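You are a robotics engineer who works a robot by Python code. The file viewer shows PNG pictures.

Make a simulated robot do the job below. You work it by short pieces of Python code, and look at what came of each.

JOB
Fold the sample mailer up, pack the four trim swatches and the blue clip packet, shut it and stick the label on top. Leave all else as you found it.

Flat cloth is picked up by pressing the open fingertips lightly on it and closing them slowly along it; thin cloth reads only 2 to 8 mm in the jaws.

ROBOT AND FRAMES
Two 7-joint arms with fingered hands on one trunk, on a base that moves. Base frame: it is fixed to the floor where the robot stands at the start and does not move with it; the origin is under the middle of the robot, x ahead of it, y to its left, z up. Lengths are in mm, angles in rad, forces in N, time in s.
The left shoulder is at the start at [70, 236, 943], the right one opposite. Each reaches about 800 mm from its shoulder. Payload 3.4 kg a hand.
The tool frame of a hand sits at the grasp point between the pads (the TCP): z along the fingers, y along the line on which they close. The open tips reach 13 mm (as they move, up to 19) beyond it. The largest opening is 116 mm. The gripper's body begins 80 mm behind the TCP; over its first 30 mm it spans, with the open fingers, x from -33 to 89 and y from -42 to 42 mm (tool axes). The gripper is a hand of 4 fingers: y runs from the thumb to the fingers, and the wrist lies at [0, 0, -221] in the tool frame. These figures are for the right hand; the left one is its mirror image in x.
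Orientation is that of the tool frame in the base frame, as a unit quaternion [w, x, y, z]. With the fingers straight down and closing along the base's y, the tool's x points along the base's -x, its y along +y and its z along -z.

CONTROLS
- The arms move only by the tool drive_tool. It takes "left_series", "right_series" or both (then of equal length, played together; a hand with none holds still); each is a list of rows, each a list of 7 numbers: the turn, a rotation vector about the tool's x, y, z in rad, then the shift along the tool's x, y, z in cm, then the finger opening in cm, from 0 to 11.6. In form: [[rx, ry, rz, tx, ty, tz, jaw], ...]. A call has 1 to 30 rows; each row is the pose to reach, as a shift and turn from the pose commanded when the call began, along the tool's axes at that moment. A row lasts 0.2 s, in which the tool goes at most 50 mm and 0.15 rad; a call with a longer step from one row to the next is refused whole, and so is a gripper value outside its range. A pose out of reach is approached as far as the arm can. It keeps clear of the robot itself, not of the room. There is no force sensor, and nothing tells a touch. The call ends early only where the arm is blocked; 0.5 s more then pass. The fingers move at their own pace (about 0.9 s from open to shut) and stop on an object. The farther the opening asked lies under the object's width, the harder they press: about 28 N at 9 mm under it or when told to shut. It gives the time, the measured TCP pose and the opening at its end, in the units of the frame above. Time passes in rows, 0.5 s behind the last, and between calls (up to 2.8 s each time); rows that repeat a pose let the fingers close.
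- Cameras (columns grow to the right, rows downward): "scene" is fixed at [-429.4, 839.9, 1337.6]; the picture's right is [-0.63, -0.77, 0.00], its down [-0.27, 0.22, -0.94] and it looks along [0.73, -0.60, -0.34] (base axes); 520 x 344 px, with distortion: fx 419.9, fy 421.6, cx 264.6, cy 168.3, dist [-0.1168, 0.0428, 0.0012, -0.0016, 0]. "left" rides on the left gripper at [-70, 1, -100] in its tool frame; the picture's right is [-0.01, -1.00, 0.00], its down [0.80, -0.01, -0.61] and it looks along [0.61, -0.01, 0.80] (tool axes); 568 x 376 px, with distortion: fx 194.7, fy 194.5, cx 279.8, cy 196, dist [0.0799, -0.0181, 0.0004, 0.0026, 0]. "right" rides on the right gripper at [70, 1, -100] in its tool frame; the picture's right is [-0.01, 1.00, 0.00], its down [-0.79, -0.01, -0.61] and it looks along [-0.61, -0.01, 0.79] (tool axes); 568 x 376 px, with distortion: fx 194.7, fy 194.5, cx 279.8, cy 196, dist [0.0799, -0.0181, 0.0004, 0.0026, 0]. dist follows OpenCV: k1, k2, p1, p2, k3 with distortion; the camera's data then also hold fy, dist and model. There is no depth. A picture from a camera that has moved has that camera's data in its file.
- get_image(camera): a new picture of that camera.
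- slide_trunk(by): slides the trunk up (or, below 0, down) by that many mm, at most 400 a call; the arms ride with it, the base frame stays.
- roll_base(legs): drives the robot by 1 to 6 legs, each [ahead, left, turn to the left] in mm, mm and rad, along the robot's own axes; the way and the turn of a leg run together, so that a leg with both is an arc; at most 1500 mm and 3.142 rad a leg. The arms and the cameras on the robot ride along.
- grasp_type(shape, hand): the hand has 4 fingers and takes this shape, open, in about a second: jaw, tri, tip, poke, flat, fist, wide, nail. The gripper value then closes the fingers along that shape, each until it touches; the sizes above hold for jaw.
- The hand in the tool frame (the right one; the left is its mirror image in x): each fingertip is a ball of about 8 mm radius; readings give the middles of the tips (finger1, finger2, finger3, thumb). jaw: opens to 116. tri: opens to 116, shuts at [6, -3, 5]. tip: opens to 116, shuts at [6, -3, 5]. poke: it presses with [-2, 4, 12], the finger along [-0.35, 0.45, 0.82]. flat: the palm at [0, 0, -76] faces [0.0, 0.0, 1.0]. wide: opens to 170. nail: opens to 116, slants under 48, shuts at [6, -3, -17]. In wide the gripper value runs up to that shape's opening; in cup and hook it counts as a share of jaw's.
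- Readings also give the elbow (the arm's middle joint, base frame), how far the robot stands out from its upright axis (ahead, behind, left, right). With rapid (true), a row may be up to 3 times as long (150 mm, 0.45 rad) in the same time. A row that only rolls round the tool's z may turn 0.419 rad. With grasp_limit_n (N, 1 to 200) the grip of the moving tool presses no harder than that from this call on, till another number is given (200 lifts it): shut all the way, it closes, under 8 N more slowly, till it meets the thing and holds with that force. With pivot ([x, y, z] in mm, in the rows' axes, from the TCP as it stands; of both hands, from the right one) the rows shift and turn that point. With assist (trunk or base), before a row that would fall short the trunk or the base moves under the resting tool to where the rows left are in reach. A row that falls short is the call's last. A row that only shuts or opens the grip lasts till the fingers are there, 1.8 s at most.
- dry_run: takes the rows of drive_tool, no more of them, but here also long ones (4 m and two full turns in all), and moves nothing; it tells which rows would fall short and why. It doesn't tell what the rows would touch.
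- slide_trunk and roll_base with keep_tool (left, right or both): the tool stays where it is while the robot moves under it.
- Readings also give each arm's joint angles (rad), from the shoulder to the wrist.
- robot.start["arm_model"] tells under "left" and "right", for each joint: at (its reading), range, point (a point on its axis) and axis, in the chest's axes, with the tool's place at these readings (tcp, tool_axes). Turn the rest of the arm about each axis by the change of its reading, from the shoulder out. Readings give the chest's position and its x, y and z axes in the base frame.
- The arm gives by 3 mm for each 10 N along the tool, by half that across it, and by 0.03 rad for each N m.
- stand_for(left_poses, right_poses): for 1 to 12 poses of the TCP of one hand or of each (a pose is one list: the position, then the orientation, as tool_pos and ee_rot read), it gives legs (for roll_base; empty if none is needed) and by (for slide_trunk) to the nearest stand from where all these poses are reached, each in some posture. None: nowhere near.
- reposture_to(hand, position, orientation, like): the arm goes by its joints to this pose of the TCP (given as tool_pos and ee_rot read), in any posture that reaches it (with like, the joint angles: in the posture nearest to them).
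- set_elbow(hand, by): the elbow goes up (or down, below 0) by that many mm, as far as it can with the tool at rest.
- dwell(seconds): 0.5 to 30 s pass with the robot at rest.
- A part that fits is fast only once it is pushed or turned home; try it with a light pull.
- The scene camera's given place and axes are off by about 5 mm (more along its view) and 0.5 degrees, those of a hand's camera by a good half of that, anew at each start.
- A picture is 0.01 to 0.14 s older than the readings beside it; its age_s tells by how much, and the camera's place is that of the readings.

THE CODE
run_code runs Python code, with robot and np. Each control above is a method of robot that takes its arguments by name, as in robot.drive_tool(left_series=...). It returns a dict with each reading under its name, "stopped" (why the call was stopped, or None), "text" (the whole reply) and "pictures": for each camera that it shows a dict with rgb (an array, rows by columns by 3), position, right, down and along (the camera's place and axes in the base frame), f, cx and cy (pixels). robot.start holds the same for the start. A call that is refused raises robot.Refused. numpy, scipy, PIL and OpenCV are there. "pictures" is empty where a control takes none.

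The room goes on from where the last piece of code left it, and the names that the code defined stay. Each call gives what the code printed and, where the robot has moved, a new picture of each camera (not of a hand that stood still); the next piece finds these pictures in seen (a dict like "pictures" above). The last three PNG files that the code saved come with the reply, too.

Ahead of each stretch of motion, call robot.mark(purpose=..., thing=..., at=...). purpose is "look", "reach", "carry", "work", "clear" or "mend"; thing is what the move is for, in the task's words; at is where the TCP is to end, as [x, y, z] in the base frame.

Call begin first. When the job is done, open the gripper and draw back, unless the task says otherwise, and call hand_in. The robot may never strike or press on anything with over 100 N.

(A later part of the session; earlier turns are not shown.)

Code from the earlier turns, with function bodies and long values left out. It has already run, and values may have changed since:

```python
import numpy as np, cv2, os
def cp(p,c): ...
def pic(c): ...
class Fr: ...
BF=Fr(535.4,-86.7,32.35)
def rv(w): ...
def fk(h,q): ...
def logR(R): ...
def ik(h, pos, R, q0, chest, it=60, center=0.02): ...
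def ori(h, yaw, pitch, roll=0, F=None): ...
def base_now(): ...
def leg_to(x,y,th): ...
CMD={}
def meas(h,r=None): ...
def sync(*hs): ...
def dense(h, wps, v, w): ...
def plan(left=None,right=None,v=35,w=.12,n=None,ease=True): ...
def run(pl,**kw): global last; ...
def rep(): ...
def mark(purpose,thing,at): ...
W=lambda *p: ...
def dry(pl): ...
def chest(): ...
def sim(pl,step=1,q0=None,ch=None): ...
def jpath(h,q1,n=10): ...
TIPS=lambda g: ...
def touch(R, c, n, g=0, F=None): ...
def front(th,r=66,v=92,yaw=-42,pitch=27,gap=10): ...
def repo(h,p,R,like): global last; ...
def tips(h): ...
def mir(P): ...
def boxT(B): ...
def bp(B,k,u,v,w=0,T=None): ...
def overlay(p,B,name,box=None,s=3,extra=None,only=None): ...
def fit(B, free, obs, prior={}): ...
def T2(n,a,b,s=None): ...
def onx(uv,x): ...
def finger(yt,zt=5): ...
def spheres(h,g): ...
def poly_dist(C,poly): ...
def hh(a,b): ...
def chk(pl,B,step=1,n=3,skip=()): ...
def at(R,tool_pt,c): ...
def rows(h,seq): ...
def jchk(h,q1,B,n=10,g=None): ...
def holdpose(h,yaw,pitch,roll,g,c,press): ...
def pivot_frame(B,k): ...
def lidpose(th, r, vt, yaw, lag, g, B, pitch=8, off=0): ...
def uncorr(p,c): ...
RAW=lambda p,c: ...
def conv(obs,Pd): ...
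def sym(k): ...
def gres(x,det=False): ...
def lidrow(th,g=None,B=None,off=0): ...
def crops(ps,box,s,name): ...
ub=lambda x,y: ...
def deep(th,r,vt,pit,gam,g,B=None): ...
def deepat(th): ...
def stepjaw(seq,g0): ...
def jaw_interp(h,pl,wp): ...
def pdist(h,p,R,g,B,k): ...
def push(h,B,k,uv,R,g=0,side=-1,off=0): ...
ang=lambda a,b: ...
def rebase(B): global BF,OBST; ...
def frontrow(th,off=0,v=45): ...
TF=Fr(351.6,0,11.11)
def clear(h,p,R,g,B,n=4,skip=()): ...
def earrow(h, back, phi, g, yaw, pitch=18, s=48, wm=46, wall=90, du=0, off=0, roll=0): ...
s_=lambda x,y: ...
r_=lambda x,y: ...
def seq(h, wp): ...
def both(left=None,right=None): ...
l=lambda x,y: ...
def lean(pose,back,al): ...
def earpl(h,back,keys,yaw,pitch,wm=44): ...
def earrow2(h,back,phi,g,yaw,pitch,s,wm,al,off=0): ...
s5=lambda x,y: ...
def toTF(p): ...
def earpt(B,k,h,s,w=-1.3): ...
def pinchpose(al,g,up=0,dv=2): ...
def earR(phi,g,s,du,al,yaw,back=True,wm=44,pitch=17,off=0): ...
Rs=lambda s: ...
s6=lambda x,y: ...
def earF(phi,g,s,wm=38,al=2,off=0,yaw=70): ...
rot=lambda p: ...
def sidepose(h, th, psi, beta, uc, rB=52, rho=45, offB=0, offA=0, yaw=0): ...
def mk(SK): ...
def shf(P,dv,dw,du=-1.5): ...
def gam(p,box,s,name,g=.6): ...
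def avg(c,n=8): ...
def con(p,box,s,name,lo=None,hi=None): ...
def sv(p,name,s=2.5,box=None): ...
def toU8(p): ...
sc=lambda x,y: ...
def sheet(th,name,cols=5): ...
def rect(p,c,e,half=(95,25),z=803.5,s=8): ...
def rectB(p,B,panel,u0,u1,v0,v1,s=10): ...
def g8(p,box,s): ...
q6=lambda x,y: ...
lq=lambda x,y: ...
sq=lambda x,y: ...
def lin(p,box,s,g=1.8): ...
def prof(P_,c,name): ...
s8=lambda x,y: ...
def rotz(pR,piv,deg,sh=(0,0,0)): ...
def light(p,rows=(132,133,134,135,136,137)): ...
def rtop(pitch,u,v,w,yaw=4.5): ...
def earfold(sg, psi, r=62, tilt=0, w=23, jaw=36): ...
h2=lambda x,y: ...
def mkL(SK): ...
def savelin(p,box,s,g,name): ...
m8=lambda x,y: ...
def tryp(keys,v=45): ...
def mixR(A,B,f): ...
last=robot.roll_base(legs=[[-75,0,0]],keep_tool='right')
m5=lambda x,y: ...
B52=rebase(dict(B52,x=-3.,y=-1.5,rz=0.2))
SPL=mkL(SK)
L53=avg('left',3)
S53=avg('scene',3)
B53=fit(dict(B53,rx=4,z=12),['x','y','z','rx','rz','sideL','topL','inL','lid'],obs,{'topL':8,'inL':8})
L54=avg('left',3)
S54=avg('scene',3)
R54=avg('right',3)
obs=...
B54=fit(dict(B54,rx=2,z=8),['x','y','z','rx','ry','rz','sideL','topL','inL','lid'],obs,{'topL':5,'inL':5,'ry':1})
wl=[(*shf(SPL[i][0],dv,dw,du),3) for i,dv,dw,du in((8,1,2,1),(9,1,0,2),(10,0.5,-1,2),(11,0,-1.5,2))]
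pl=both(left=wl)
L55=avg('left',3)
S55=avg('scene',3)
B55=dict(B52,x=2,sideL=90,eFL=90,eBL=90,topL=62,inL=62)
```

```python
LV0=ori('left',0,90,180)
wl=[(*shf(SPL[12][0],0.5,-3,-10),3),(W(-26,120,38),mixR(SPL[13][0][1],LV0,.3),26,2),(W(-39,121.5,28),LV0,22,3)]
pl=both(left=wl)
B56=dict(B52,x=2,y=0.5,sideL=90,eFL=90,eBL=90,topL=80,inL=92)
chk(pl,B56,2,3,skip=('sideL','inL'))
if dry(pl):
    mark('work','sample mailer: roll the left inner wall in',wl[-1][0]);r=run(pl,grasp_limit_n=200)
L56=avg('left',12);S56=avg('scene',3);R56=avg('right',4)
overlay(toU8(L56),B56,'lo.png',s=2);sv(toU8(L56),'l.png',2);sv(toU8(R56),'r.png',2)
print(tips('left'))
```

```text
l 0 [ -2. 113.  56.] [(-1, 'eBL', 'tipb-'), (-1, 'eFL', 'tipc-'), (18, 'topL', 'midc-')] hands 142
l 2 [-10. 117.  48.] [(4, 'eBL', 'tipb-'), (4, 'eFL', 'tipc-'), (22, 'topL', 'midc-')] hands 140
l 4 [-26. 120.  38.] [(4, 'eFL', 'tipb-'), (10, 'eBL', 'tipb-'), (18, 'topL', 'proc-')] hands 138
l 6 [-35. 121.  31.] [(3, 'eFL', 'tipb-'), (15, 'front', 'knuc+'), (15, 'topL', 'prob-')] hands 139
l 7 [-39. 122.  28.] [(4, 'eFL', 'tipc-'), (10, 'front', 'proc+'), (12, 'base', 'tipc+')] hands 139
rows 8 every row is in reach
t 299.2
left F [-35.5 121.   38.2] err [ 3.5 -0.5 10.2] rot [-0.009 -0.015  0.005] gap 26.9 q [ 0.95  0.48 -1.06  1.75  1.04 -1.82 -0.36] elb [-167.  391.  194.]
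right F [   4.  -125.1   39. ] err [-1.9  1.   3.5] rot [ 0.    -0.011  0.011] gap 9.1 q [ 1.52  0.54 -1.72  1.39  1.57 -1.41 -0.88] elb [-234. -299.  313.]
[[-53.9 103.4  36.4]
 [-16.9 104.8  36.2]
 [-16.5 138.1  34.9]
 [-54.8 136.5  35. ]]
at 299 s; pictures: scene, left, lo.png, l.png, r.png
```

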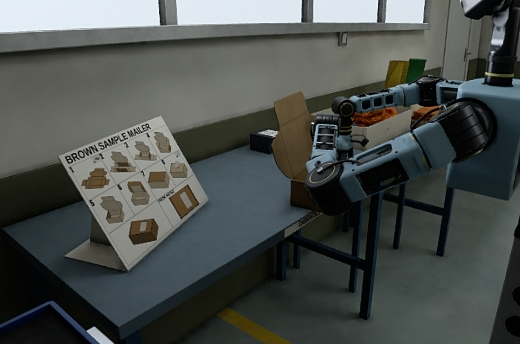

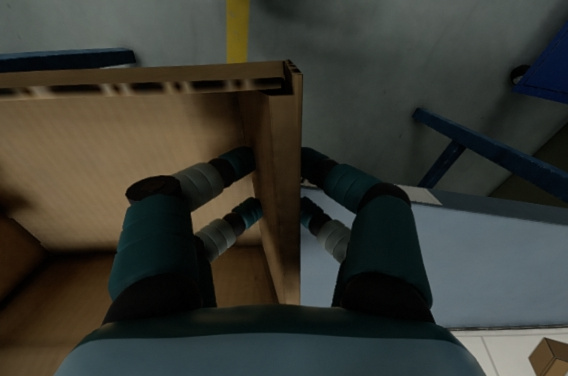

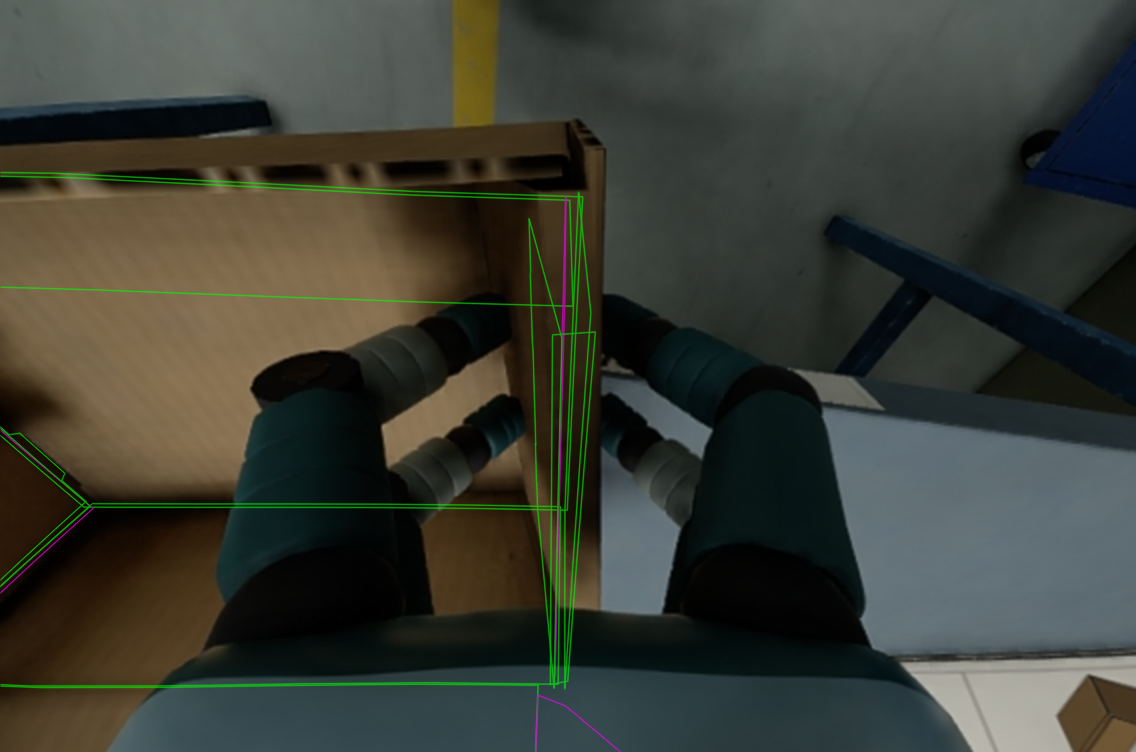

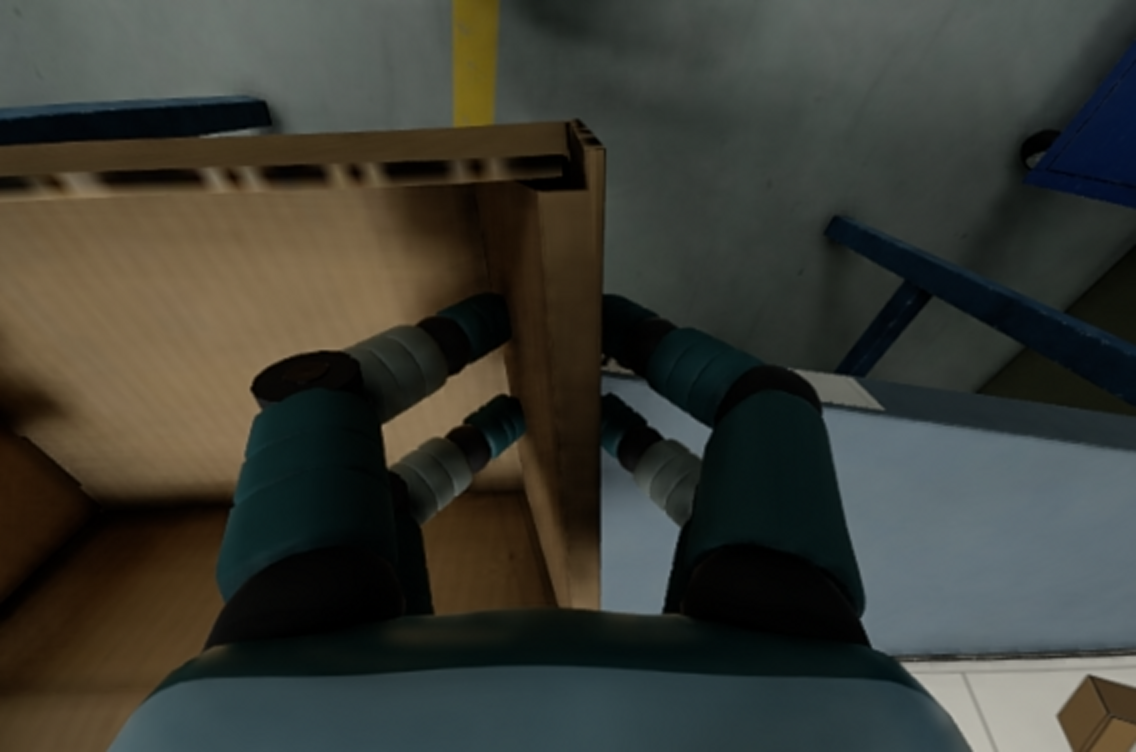

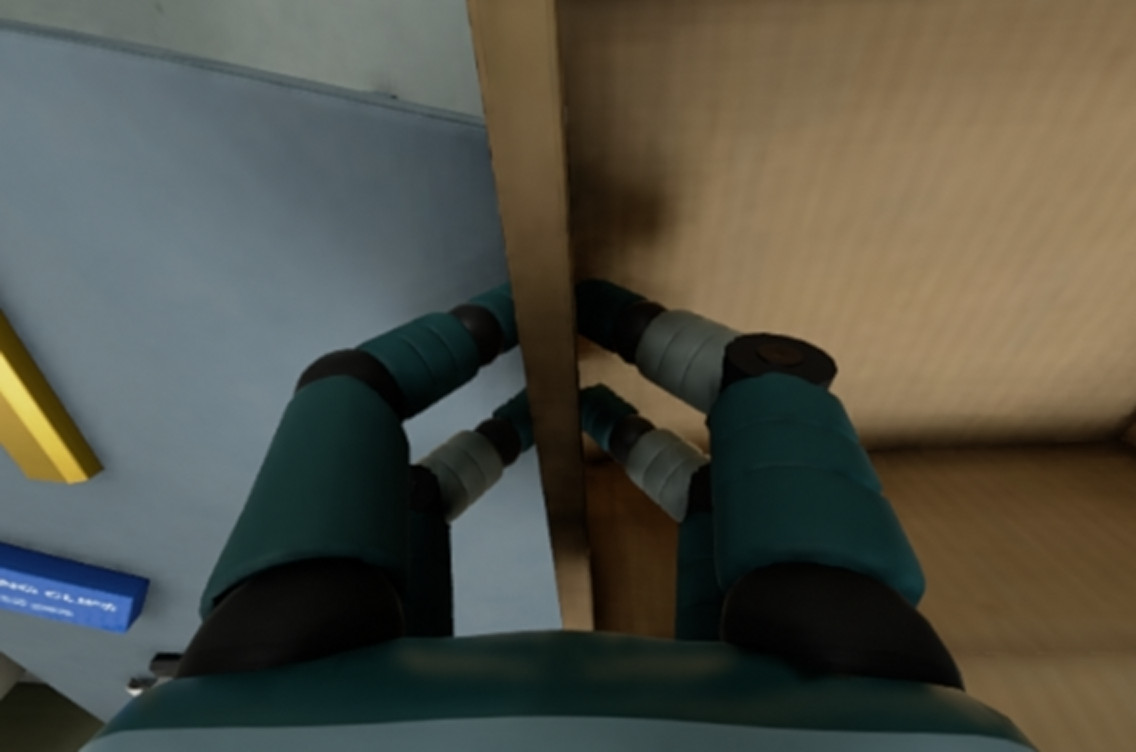

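```python
obs=[(L56,('sideL',-83,214,-2.6),h2(605,149)),(L56,('sideL',-83,131,-2.6),h2(580,120)),(L56,('front',-163,127,-2.6),h2(563,155)),(L56,('front',-163,127,0),h2(563,178)),(L56,('base',80.7,-123,0),h2(101,508)),(L56,('base',80.7,100,0),h2(505,492)),(L56,('topL',-79,221,-2.6),h2(540,192)),(R56,('base',80.7,112,0),h2(1120,441))]
B56=fit(dict(B56,x=-8,rz=4),['x','y','z','rz','ry','sideL','front','topL'],obs,{'z':2,'ry':2})
overlay(toU8(L56),B56,'lo.png',s=2);overlay(toU8(S56),B56,'so.png',box=(245,85,385,295),s=5)
print(toTF(BF.w([B56['x'],B56['y'],0])),TF.o,TF.a,toTF(np.r_[last['robot x, y, heading'][:2],0]))
savelin(L56,(220,50,330,310),4,2.2,'a.png')
```

```text
{'x': -9.4, 'y': 2.6, 'z': 1.6, 'rz': 2.8, 'ry': -1.8, 'sideL': 90.0, 'front': 90.6, 'topL': 86.0} res [0.5 1.5 0.5 0.3 3.7 8.3 0.4 2.8]
[  25.7 -114.2    0. ] [351.6   0.  802. ] 11.11 [-474.1  -92.4 -802. ]
at 299 s; pictures: lo.png, so.png, a.png
```

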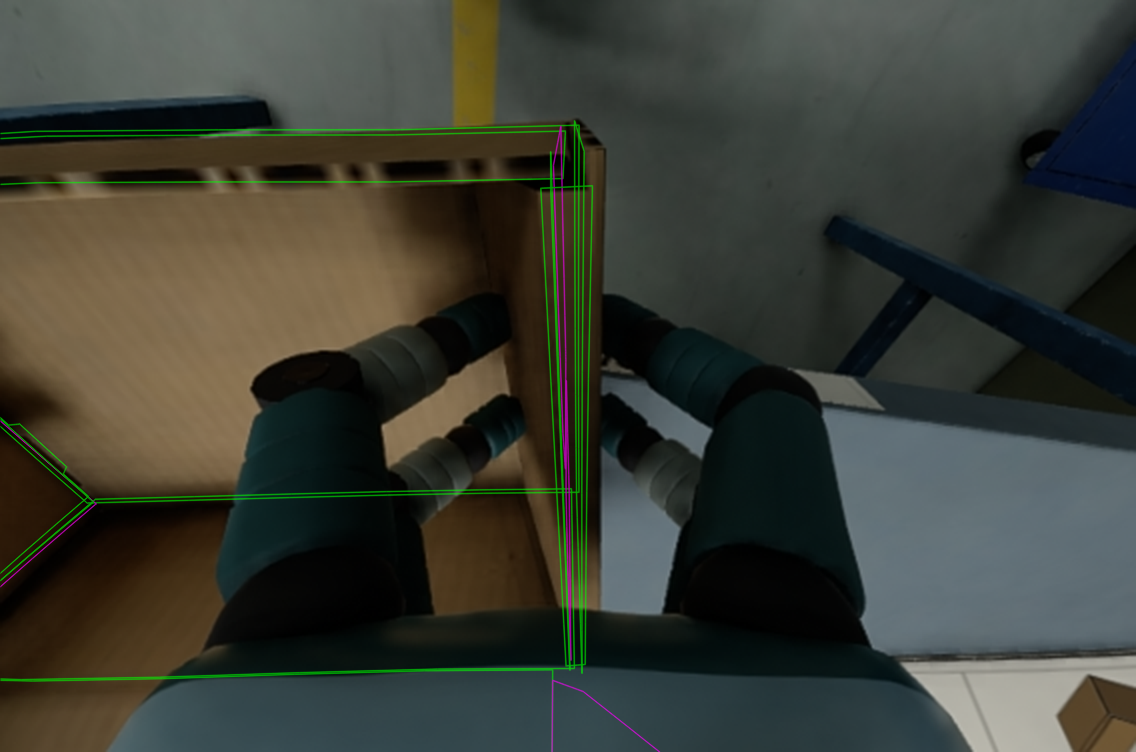

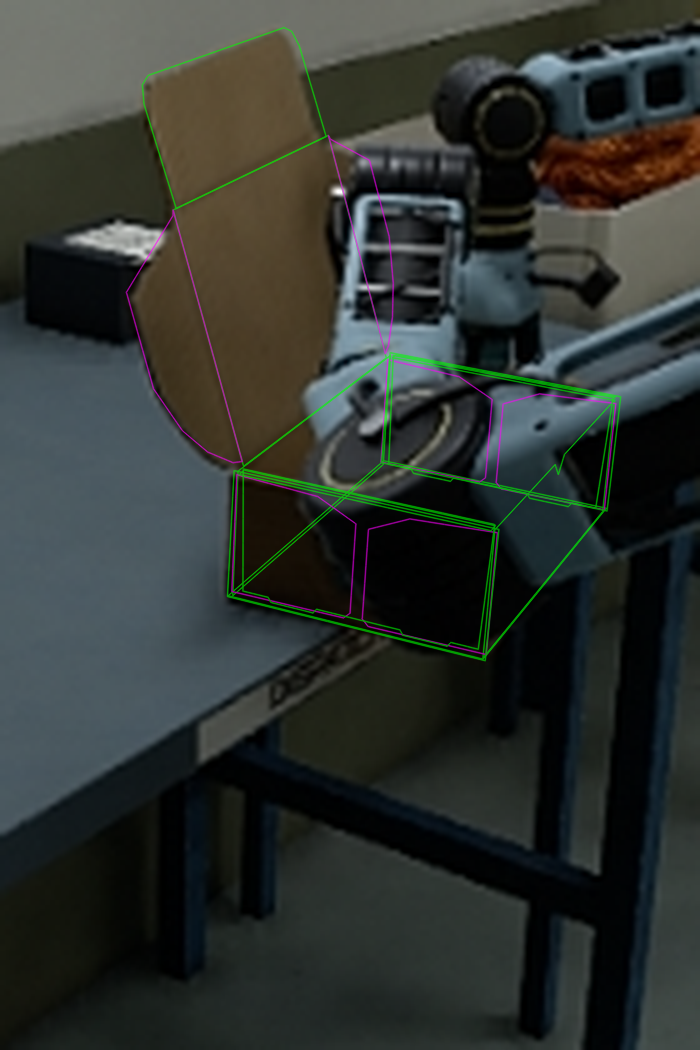

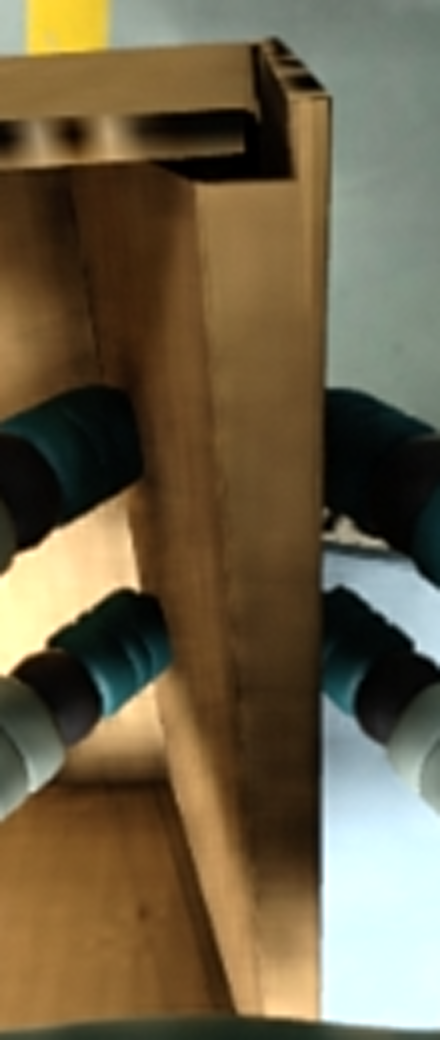

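```python
oc=BF.w([B56['x'],B56['y'],0]);ang0=BF.a+B56['rz']
Fb=Fr(oc[0],oc[1],ang0)
lL=Fb.l(meas('left')[0]);lR=Fb.l(meas('right')[0]);print(lL,lR)
on=TF.w([118,-114,0]);Fn=Fr(on[0],on[1],TF.a)
def Fmix(f):
    o=oc+(on-oc)*f;return Fr(o[0],o[1],ang0+(TF.a-ang0)*f)
lL[2]=38.;lR[2]=39.5
wl=[];wr=[]
for f,n in ((0.03,2),(.5,3),(.92,3),(1,1)):
    F=Fmix(f);wl.append((F.w(lL),ori('left',0,90,180,F),22,n));wr.append((F.w(lR),ori('right',0,91,180,F),0,n))
pl=both(left=wl,right=wr);sim(pl,8)
if dry(pl):
    mark('carry','sample mailer: slide it fully onto the table',wl[-1][0]);r=run(pl)
B57=rebase(dict(B56,x=BF.l(on)[0],y=BF.l(on)[1],rz=TF.a-BF.a));B57.update(z=2.3,ry=0,rx=0,topL=86,inL=80)
L57=avg('left',12);S57=avg('scene',3);R57=avg('right',4)
overlay(toU8(L57),B57,'lo.png',s=2);overlay(toU8(R57),B57,'ro.png',s=2);print(tips('left'),tips('right'))
```

```text
[-20.40305344 119.55834681  38.2       ] [   7.2322475  -128.16345309   39.        ]
left 0 [-36. 121.  33.] [ 1.21  0.55 -1.38  1.72  1.27 -1.61 -0.26] 0 0.0 d 420.0 elb [-147.  405.  250.]
left 8 [ 79. 111.  38.] [ 1.41  0.3  -1.55  1.07  1.45 -1.48 -0.79] 0 0.0 d 526.0 elb [-125.  335.  291.]
right 0 [   6. -126.   38.] [ 1.46  0.54 -1.64  1.37  1.52 -1.45 -0.91] 0 0.0 d 484.0 elb [-238. -295.  303.]
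right 8 [  70. -139.   40.] [ 1.4   0.31 -1.5   0.89  1.45 -1.5  -0.99] 0 0.0 d 545.0 elb [-212. -240.  291.]
rows 9 every row is in reach
t 301.8
left F [ 79.8 110.5  40.5] err [ 0.6 -0.1  2.5] rot [0.    0.002 0.002] gap 25.9 q [ 1.19  0.26 -1.13  1.1   1.09 -1.68 -0.83] elb [-135.  332.  242.]
right F [  69.8 -138.6   39.5] err [-0.5 -0.1  0. ] rot [ 0.002  0.    -0.002] gap 8.2 q [ 1.49  0.34 -1.67  0.94  1.59 -1.44 -0.96] elb [-212. -247.  305.]
frame [489.4 -89.1 802. ] 11.1
[[-39.1 102.9  37.3]
 [ -1.2 103.3  38.1]
 [ -0.7 136.6  37.1]
 [-40.2 136.4  38.4]] [[ -12.9 -119.7   36.4]
 [  25.9 -117.6   35. ]
 [  25.4 -138.3   34.6]
 [ -11.5 -139.4   36. ]]
at 302 s; pictures: scene, right, left, lo.png, ro.png
```

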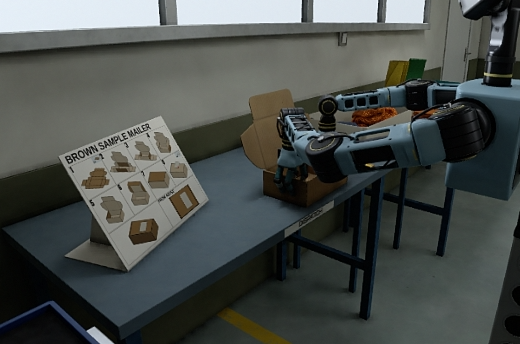

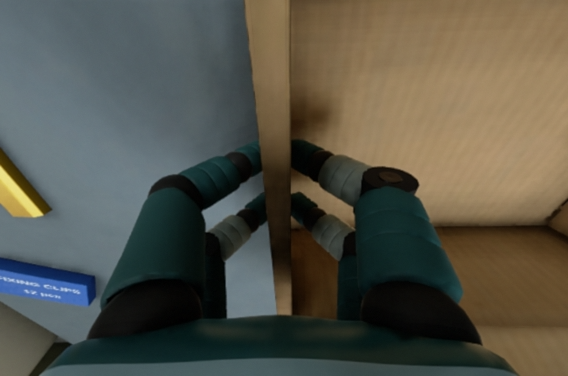

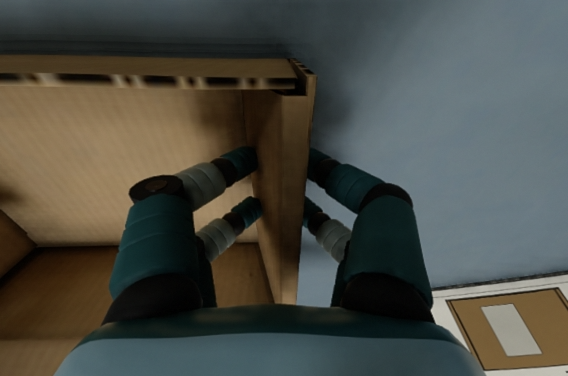

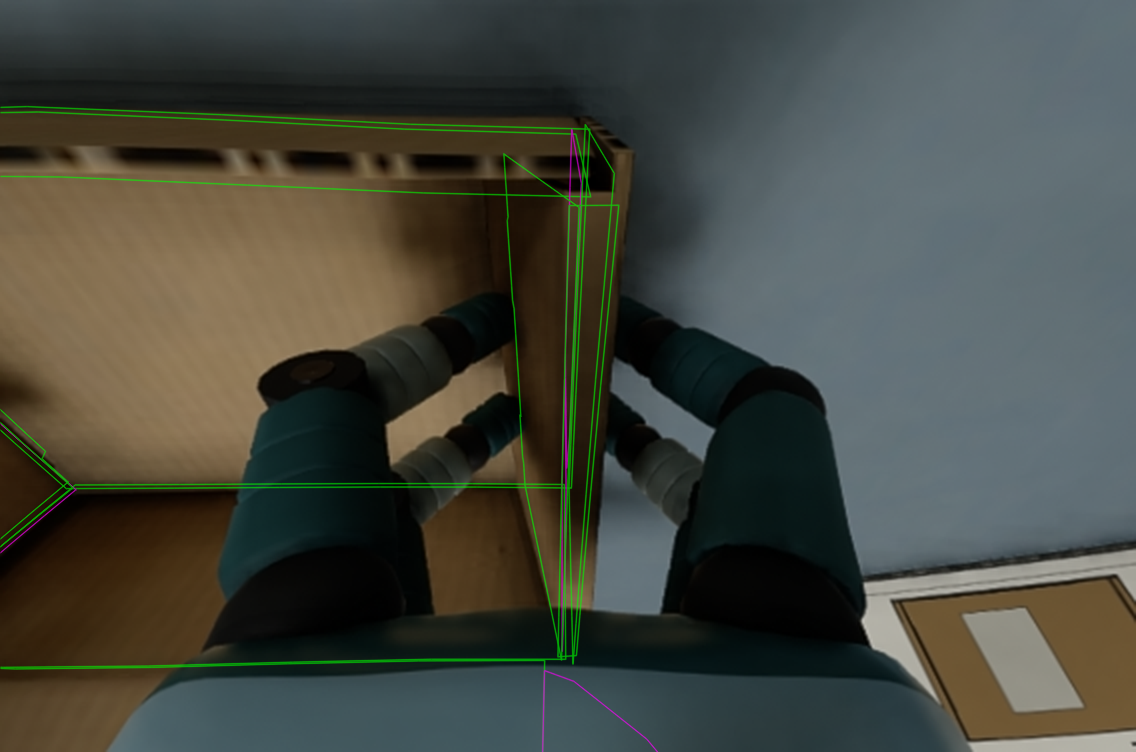

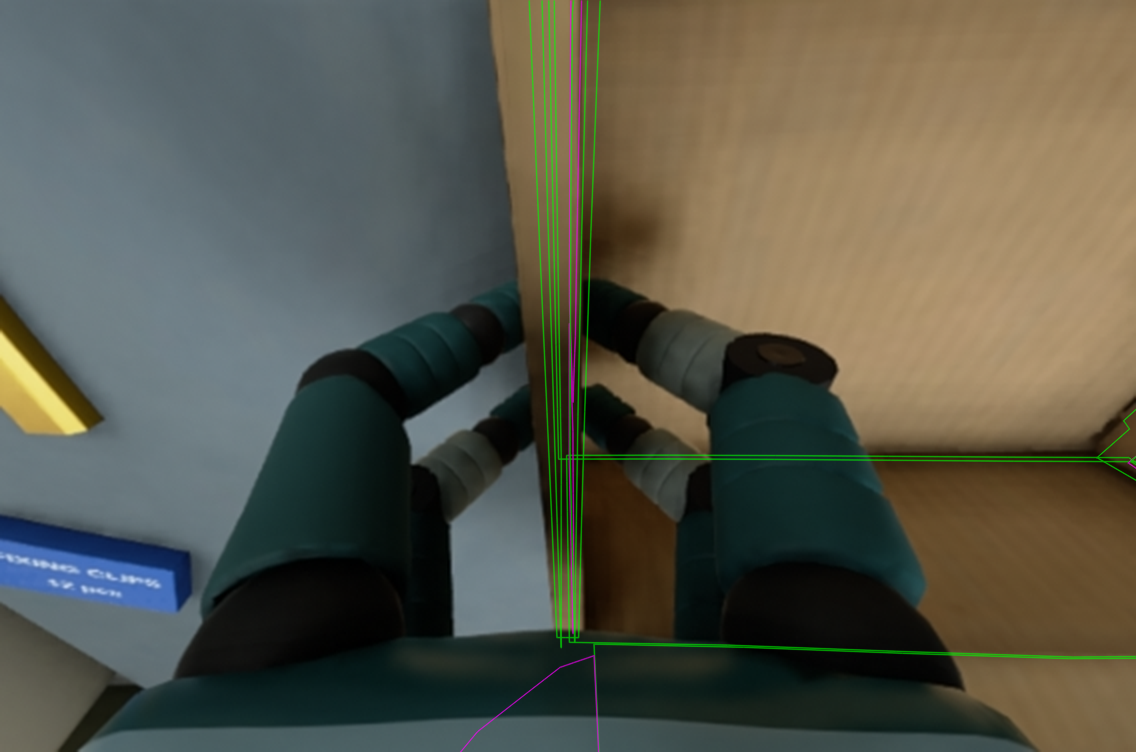

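```python
LVb=ori('left',0,90,180)
p0=BF.l(CMD['left'][0]);print(p0)
wl=[(W(p0[0],p0[1]+dv,w),LVb,g,n) for dv,w,g,n in((0.3,34,22,1),(1,32,18.5,1),(2,31,15,1),(3,30.5,11.5,1),(4,30,8,1),(4.5,30,4.5,1),(4.5,30,0,2))]
pl=both(left=wl)
mark('work','sample mailer: press the left inner wall out and down so its tabs drop in',wl[-1][0]);r=run(pl,grasp_limit_n=200)
print(tips('left'));print([l for l in r['text'].split('\n') if any(x in l.lower() for x in('click','sound','hear'))])
L58=avg('left',12);R58=avg('right',30)
sv(toU8(L58),'l.png',2);sv(toU8(R58),'r.png',2);savelin(L58,(240,50,340,310),4,2.2,'a.png')
```

```text
[-20.40305344 119.55834681  38.        ]
t 303.5
left F [-19.6 123.2  36.5] err [ 0.8 -0.9  6.5] rot [ 0.002 -0.     0.002] gap 21.0 q [ 1.18  0.27 -1.13  1.1   1.09 -1.67 -0.84] elb [-264.  308.  238.]
right F [   6.2 -131.1   40.7] err [-1.  -3.   1.2] rot [ 0.002 -0.002 -0.002] gap 8.1 q [ 1.49  0.33 -1.67  0.94  1.59 -1.44 -0.96] elb [-256. -277.  305.]
[[-38.7 115.1  36.1]
 [ -0.4 116.4  36.2]
 [ -0.6 134.3  35.6]
 [-38.4 133.8  36.4]]
[]
at 304 s; pictures: scene, left, l.png, r.png, a.png
```

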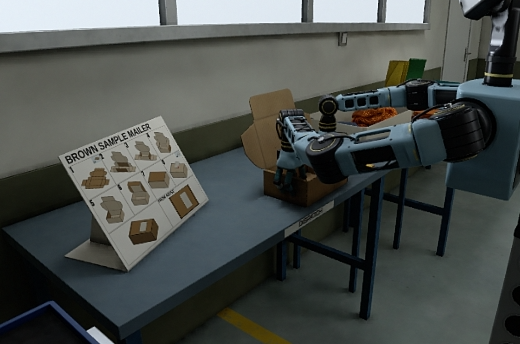

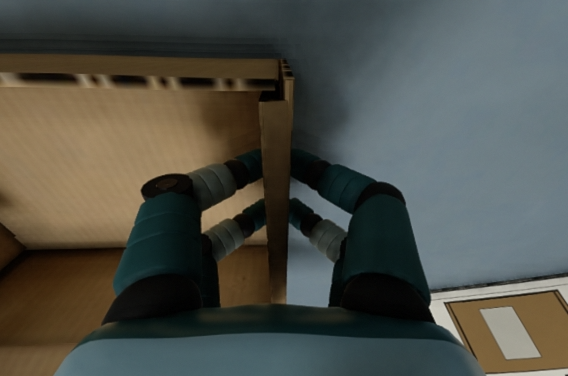

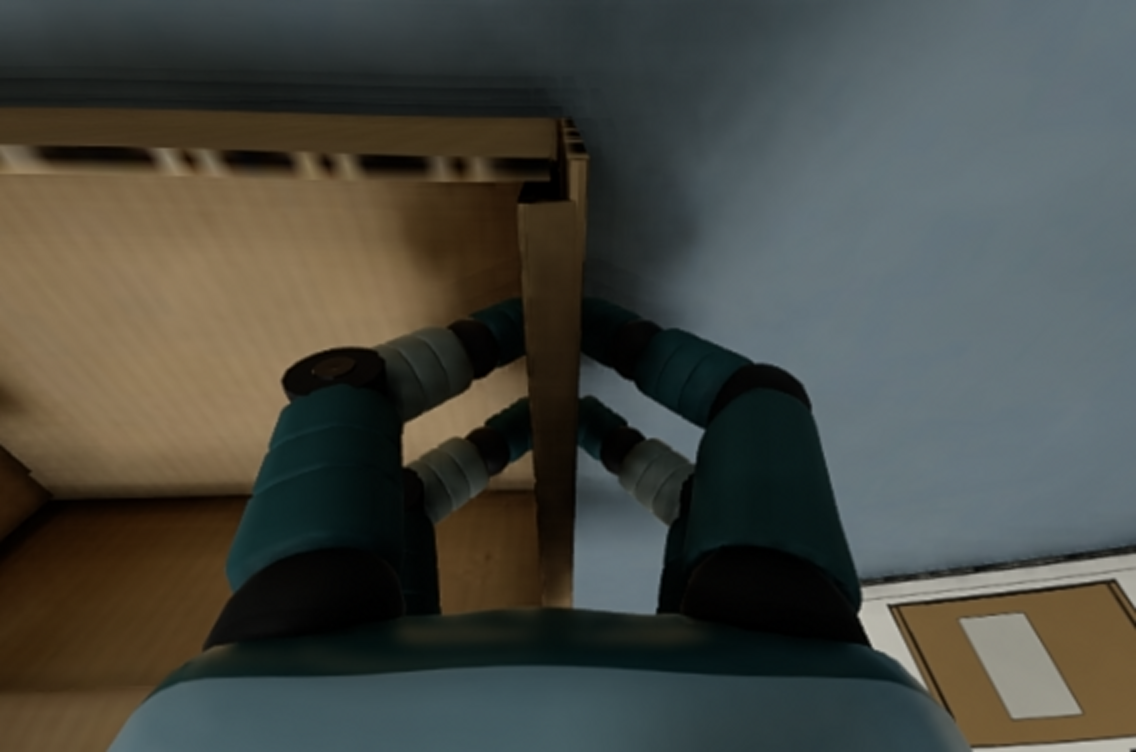

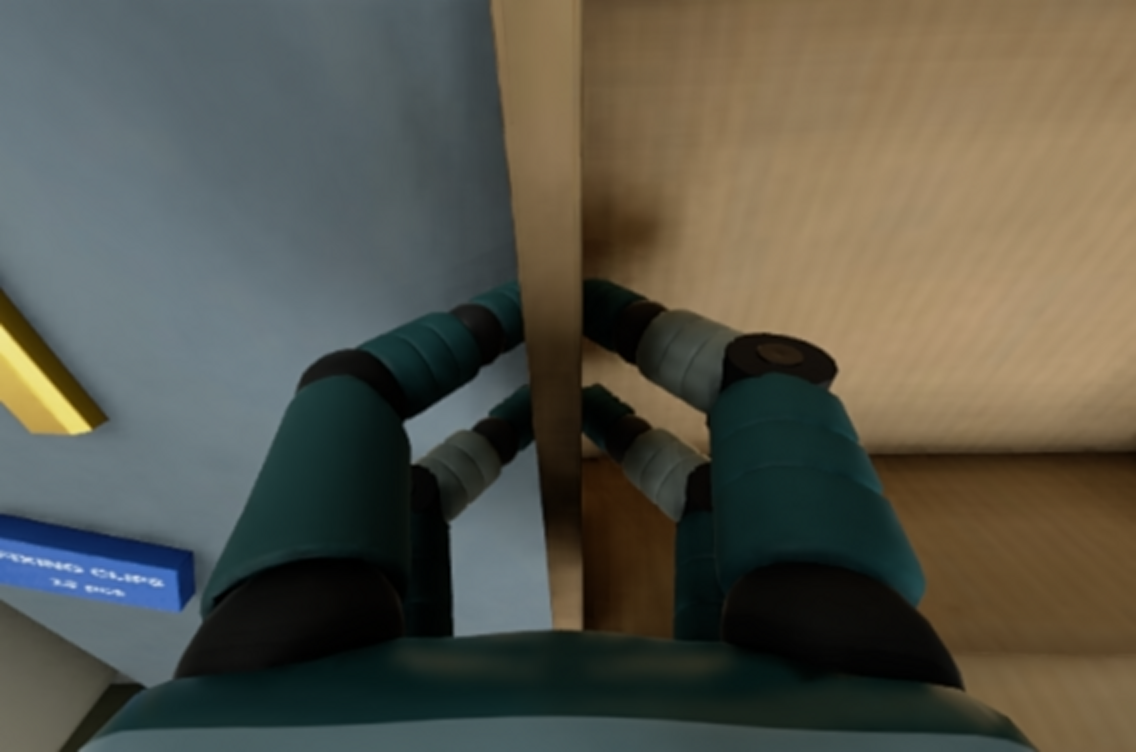

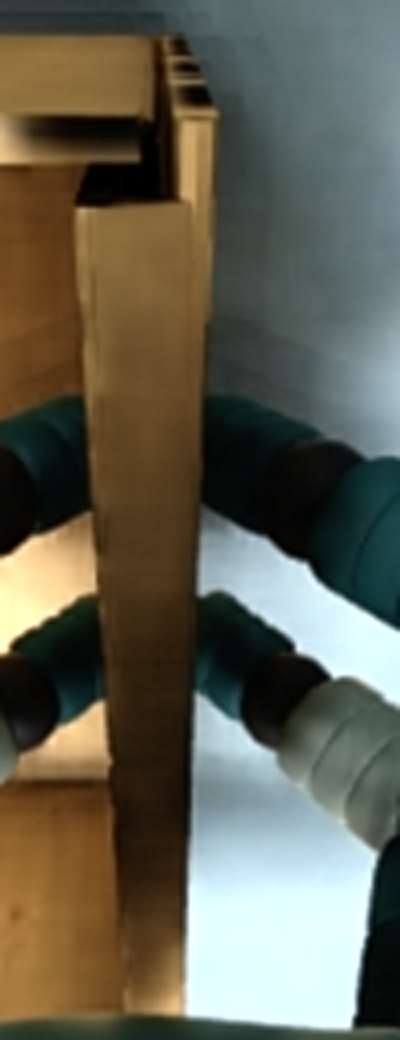

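```python
p0=BF.l(CMD['left'][0])
wl=[(W(p0[0],p0[1]+dv,w),LVb,g,n) for dv,w,g,n in((0,29,8,1),(-1,28,16,1),(-2,27,23,3))]
pl=both(left=wl)
mark('work','sample mailer: check whether the left tabs hold',wl[-1][0]);r=run(pl)
print(tips('left'))
L59=avg('left',12);R59=avg('right',30)
sv(toU8(L59),'l.png',2);savelin(R59,(500,160,568,280),8,2.2,'r.png');savelin(L59,(240,50,340,310),4,2.2,'a.png')
```

```text
t 305.2
left F [-19.7 122.7  27.9] err [0.7 0.7 0.9] rot [0.002 0.004 0.002] gap 23.4 q [ 1.18  0.26 -1.14  1.09  1.08 -1.66 -0.84] elb [-269.  304.  238.]
right F [   7.2 -129.9   39.9] err [ 0.  -1.7  0.4] rot [-0.     0.001  0.   ] gap 8.1 q [ 1.49  0.34 -1.67  0.95  1.59 -1.44 -0.96] elb [-258. -279.  308.]
[[-38.3 112.7  27.8]
 [ -0.6 113.2  27.6]
 [ -1.3 137.7  25.9]
 [-38.8 135.7  26.5]]
at 305 s; pictures: scene, left, l.png, r.png, a.png
```

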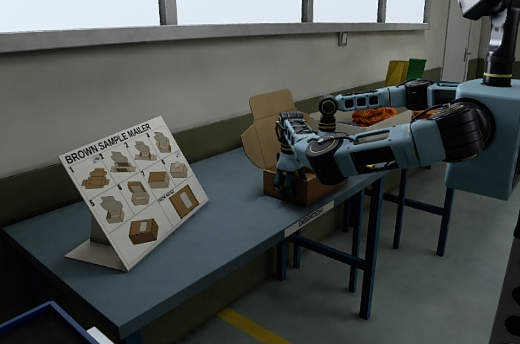

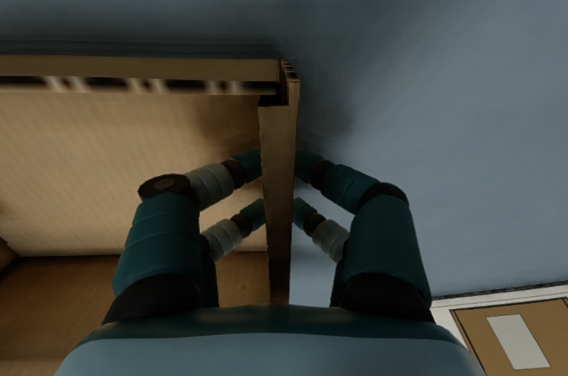

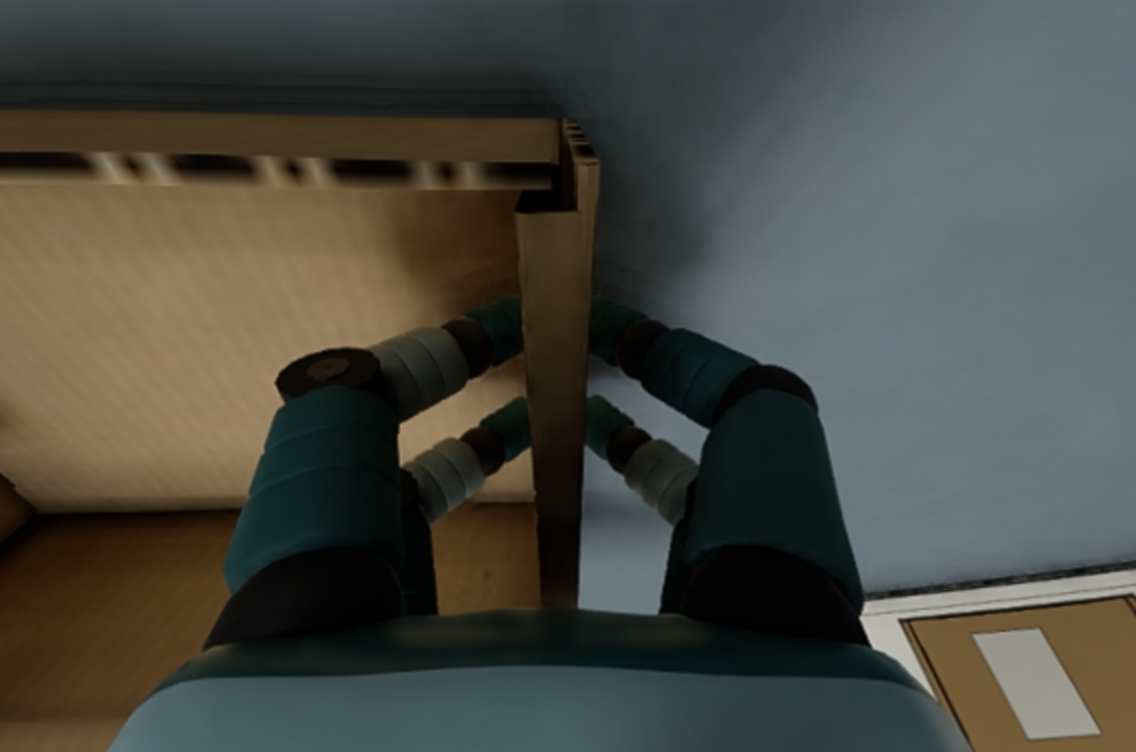

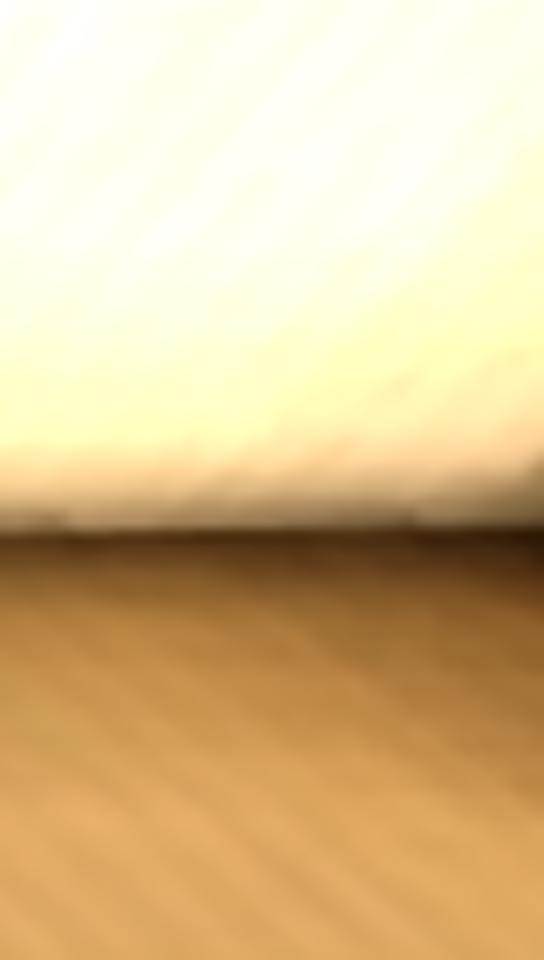

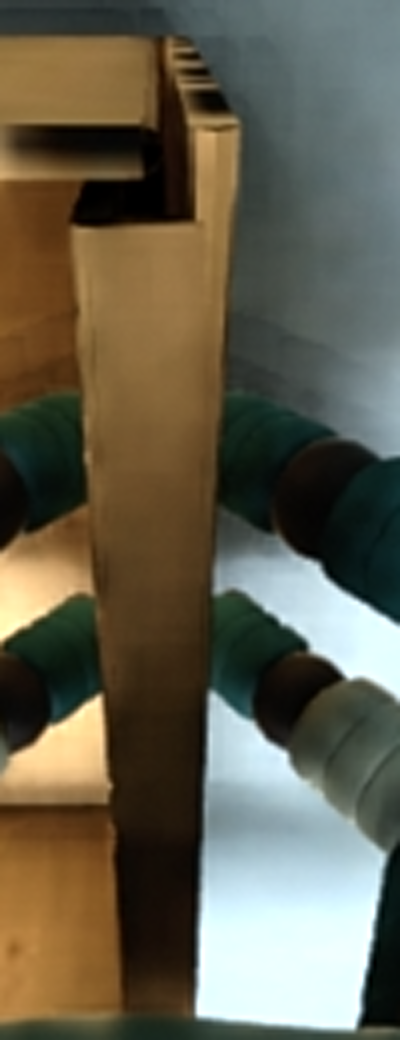

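```python
wl=[(W(-20.4,119,27),LVb,36,4)]
pl=both(left=wl)
mark('work','sample mailer: check whether the left tabs hold',wl[-1][0]);r=run(pl)
print(tips('left'))
L60=avg('left',20)
sv(toU8(L60),'l.png',2);savelin(L60,(230,50,340,310),4,2.2,'a.png')
```

```text
t 306.7
left F [-18.9 118.   26.8] err [ 1.5 -1.  -0.2] rot [0.002 0.004 0.002] gap 36.4 q [ 1.18  0.26 -1.14  1.09  1.08 -1.66 -0.84] elb [-265.  302.  238.]
right F [   7.2 -129.4   39.9] err [ 0.  -1.2  0.4] rot [0.002 0.    0.   ] gap 8.1 q [ 1.49  0.34 -1.67  0.95  1.59 -1.44 -0.96] elb [-258. -279.  308.]
[[-38.7  92.5  21.9]
 [  0.8  92.9  21.6]
 [ -0.4 143.2  22.3]
 [-38.6 144.   23.1]]
at 307 s; pictures: scene, left, l.png, a.png
```

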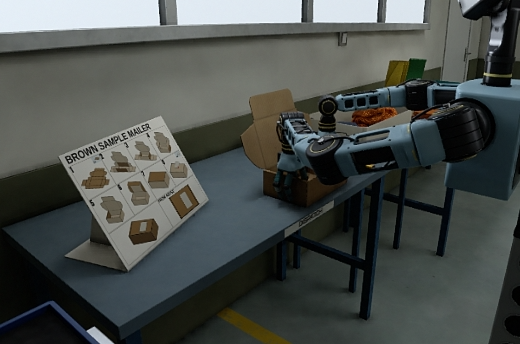

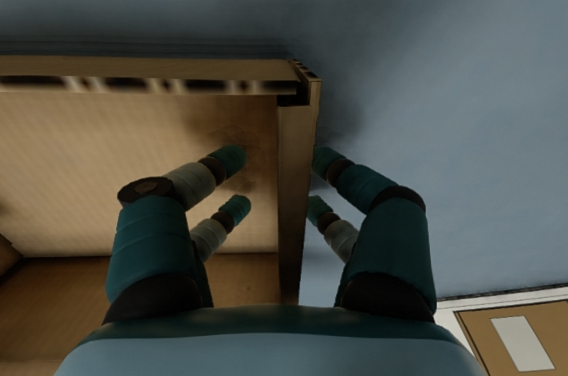

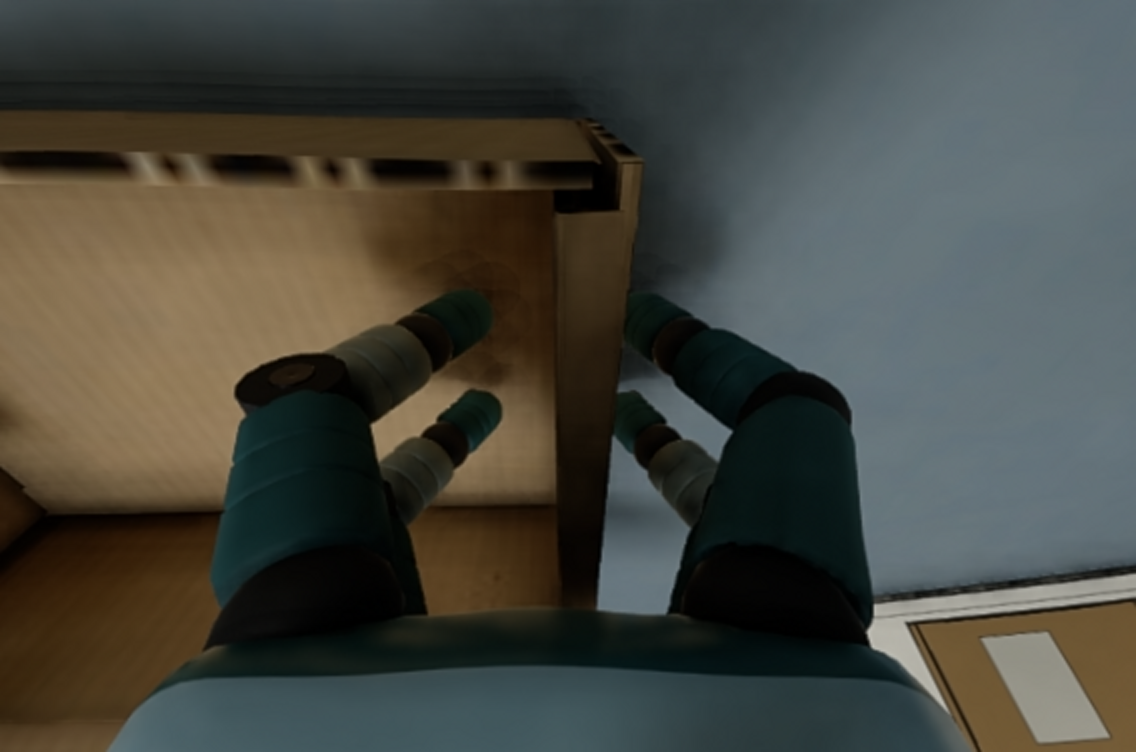

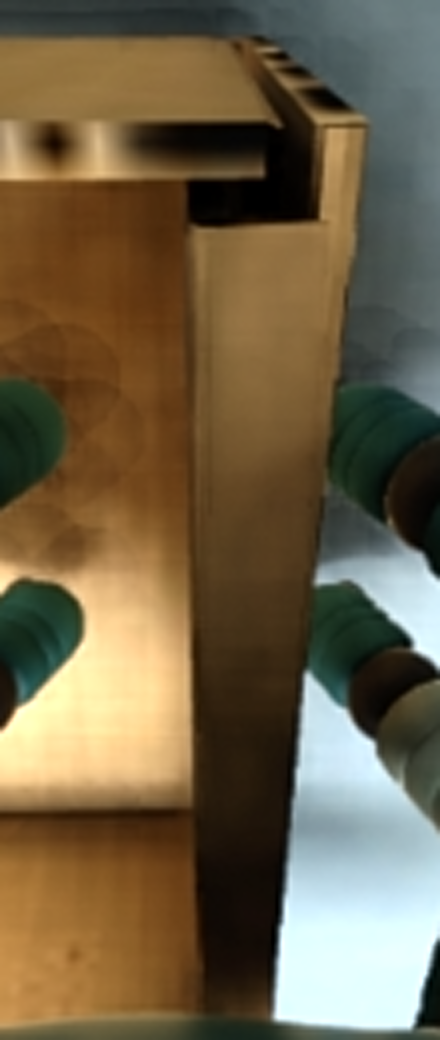

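```python
RVb=ori('right',0,91,180)
pr0=BF.l(CMD['right'][0])
pl=both(right=[(W(pr0[0],pr0[1]-1,pr0[2]+1),RVb,38,3),(W(pr0[0],-129,78),RVb,38,1),(W(10,-130,112),RVb,38,1)])
mark('clear','sample mailer: let go of the right wall',pl['right'][-1][0]);r=run(pl,grasp_limit_n=200)
R61=avg('right',60);L61=avg('left',20)
sv(toU8(R61),'r.png',2);con(R61,(440,70,568,230),7,'a.png');sv(toU8(L61),'l.png',2)
```

```text
t 309.1
left F [-18.9 117.5  26.9] err [ 1.5 -1.5 -0.1] rot [0.002 0.004 0.002] gap 36.4 q [ 1.18  0.25 -1.14  1.09  1.08 -1.66 -0.84] elb [-266.  301.  237.]
right F [  10.2 -128.8  111.9] err [ 0.2  1.2 -0.1] rot [-0.001 -0.005  0.   ] gap 37.5 q [ 1.62  0.35 -1.65  0.97  1.65 -1.55 -0.96] elb [-260. -279.  343.]
at 309 s; pictures: scene, right, r.png, a.png, l.png
```

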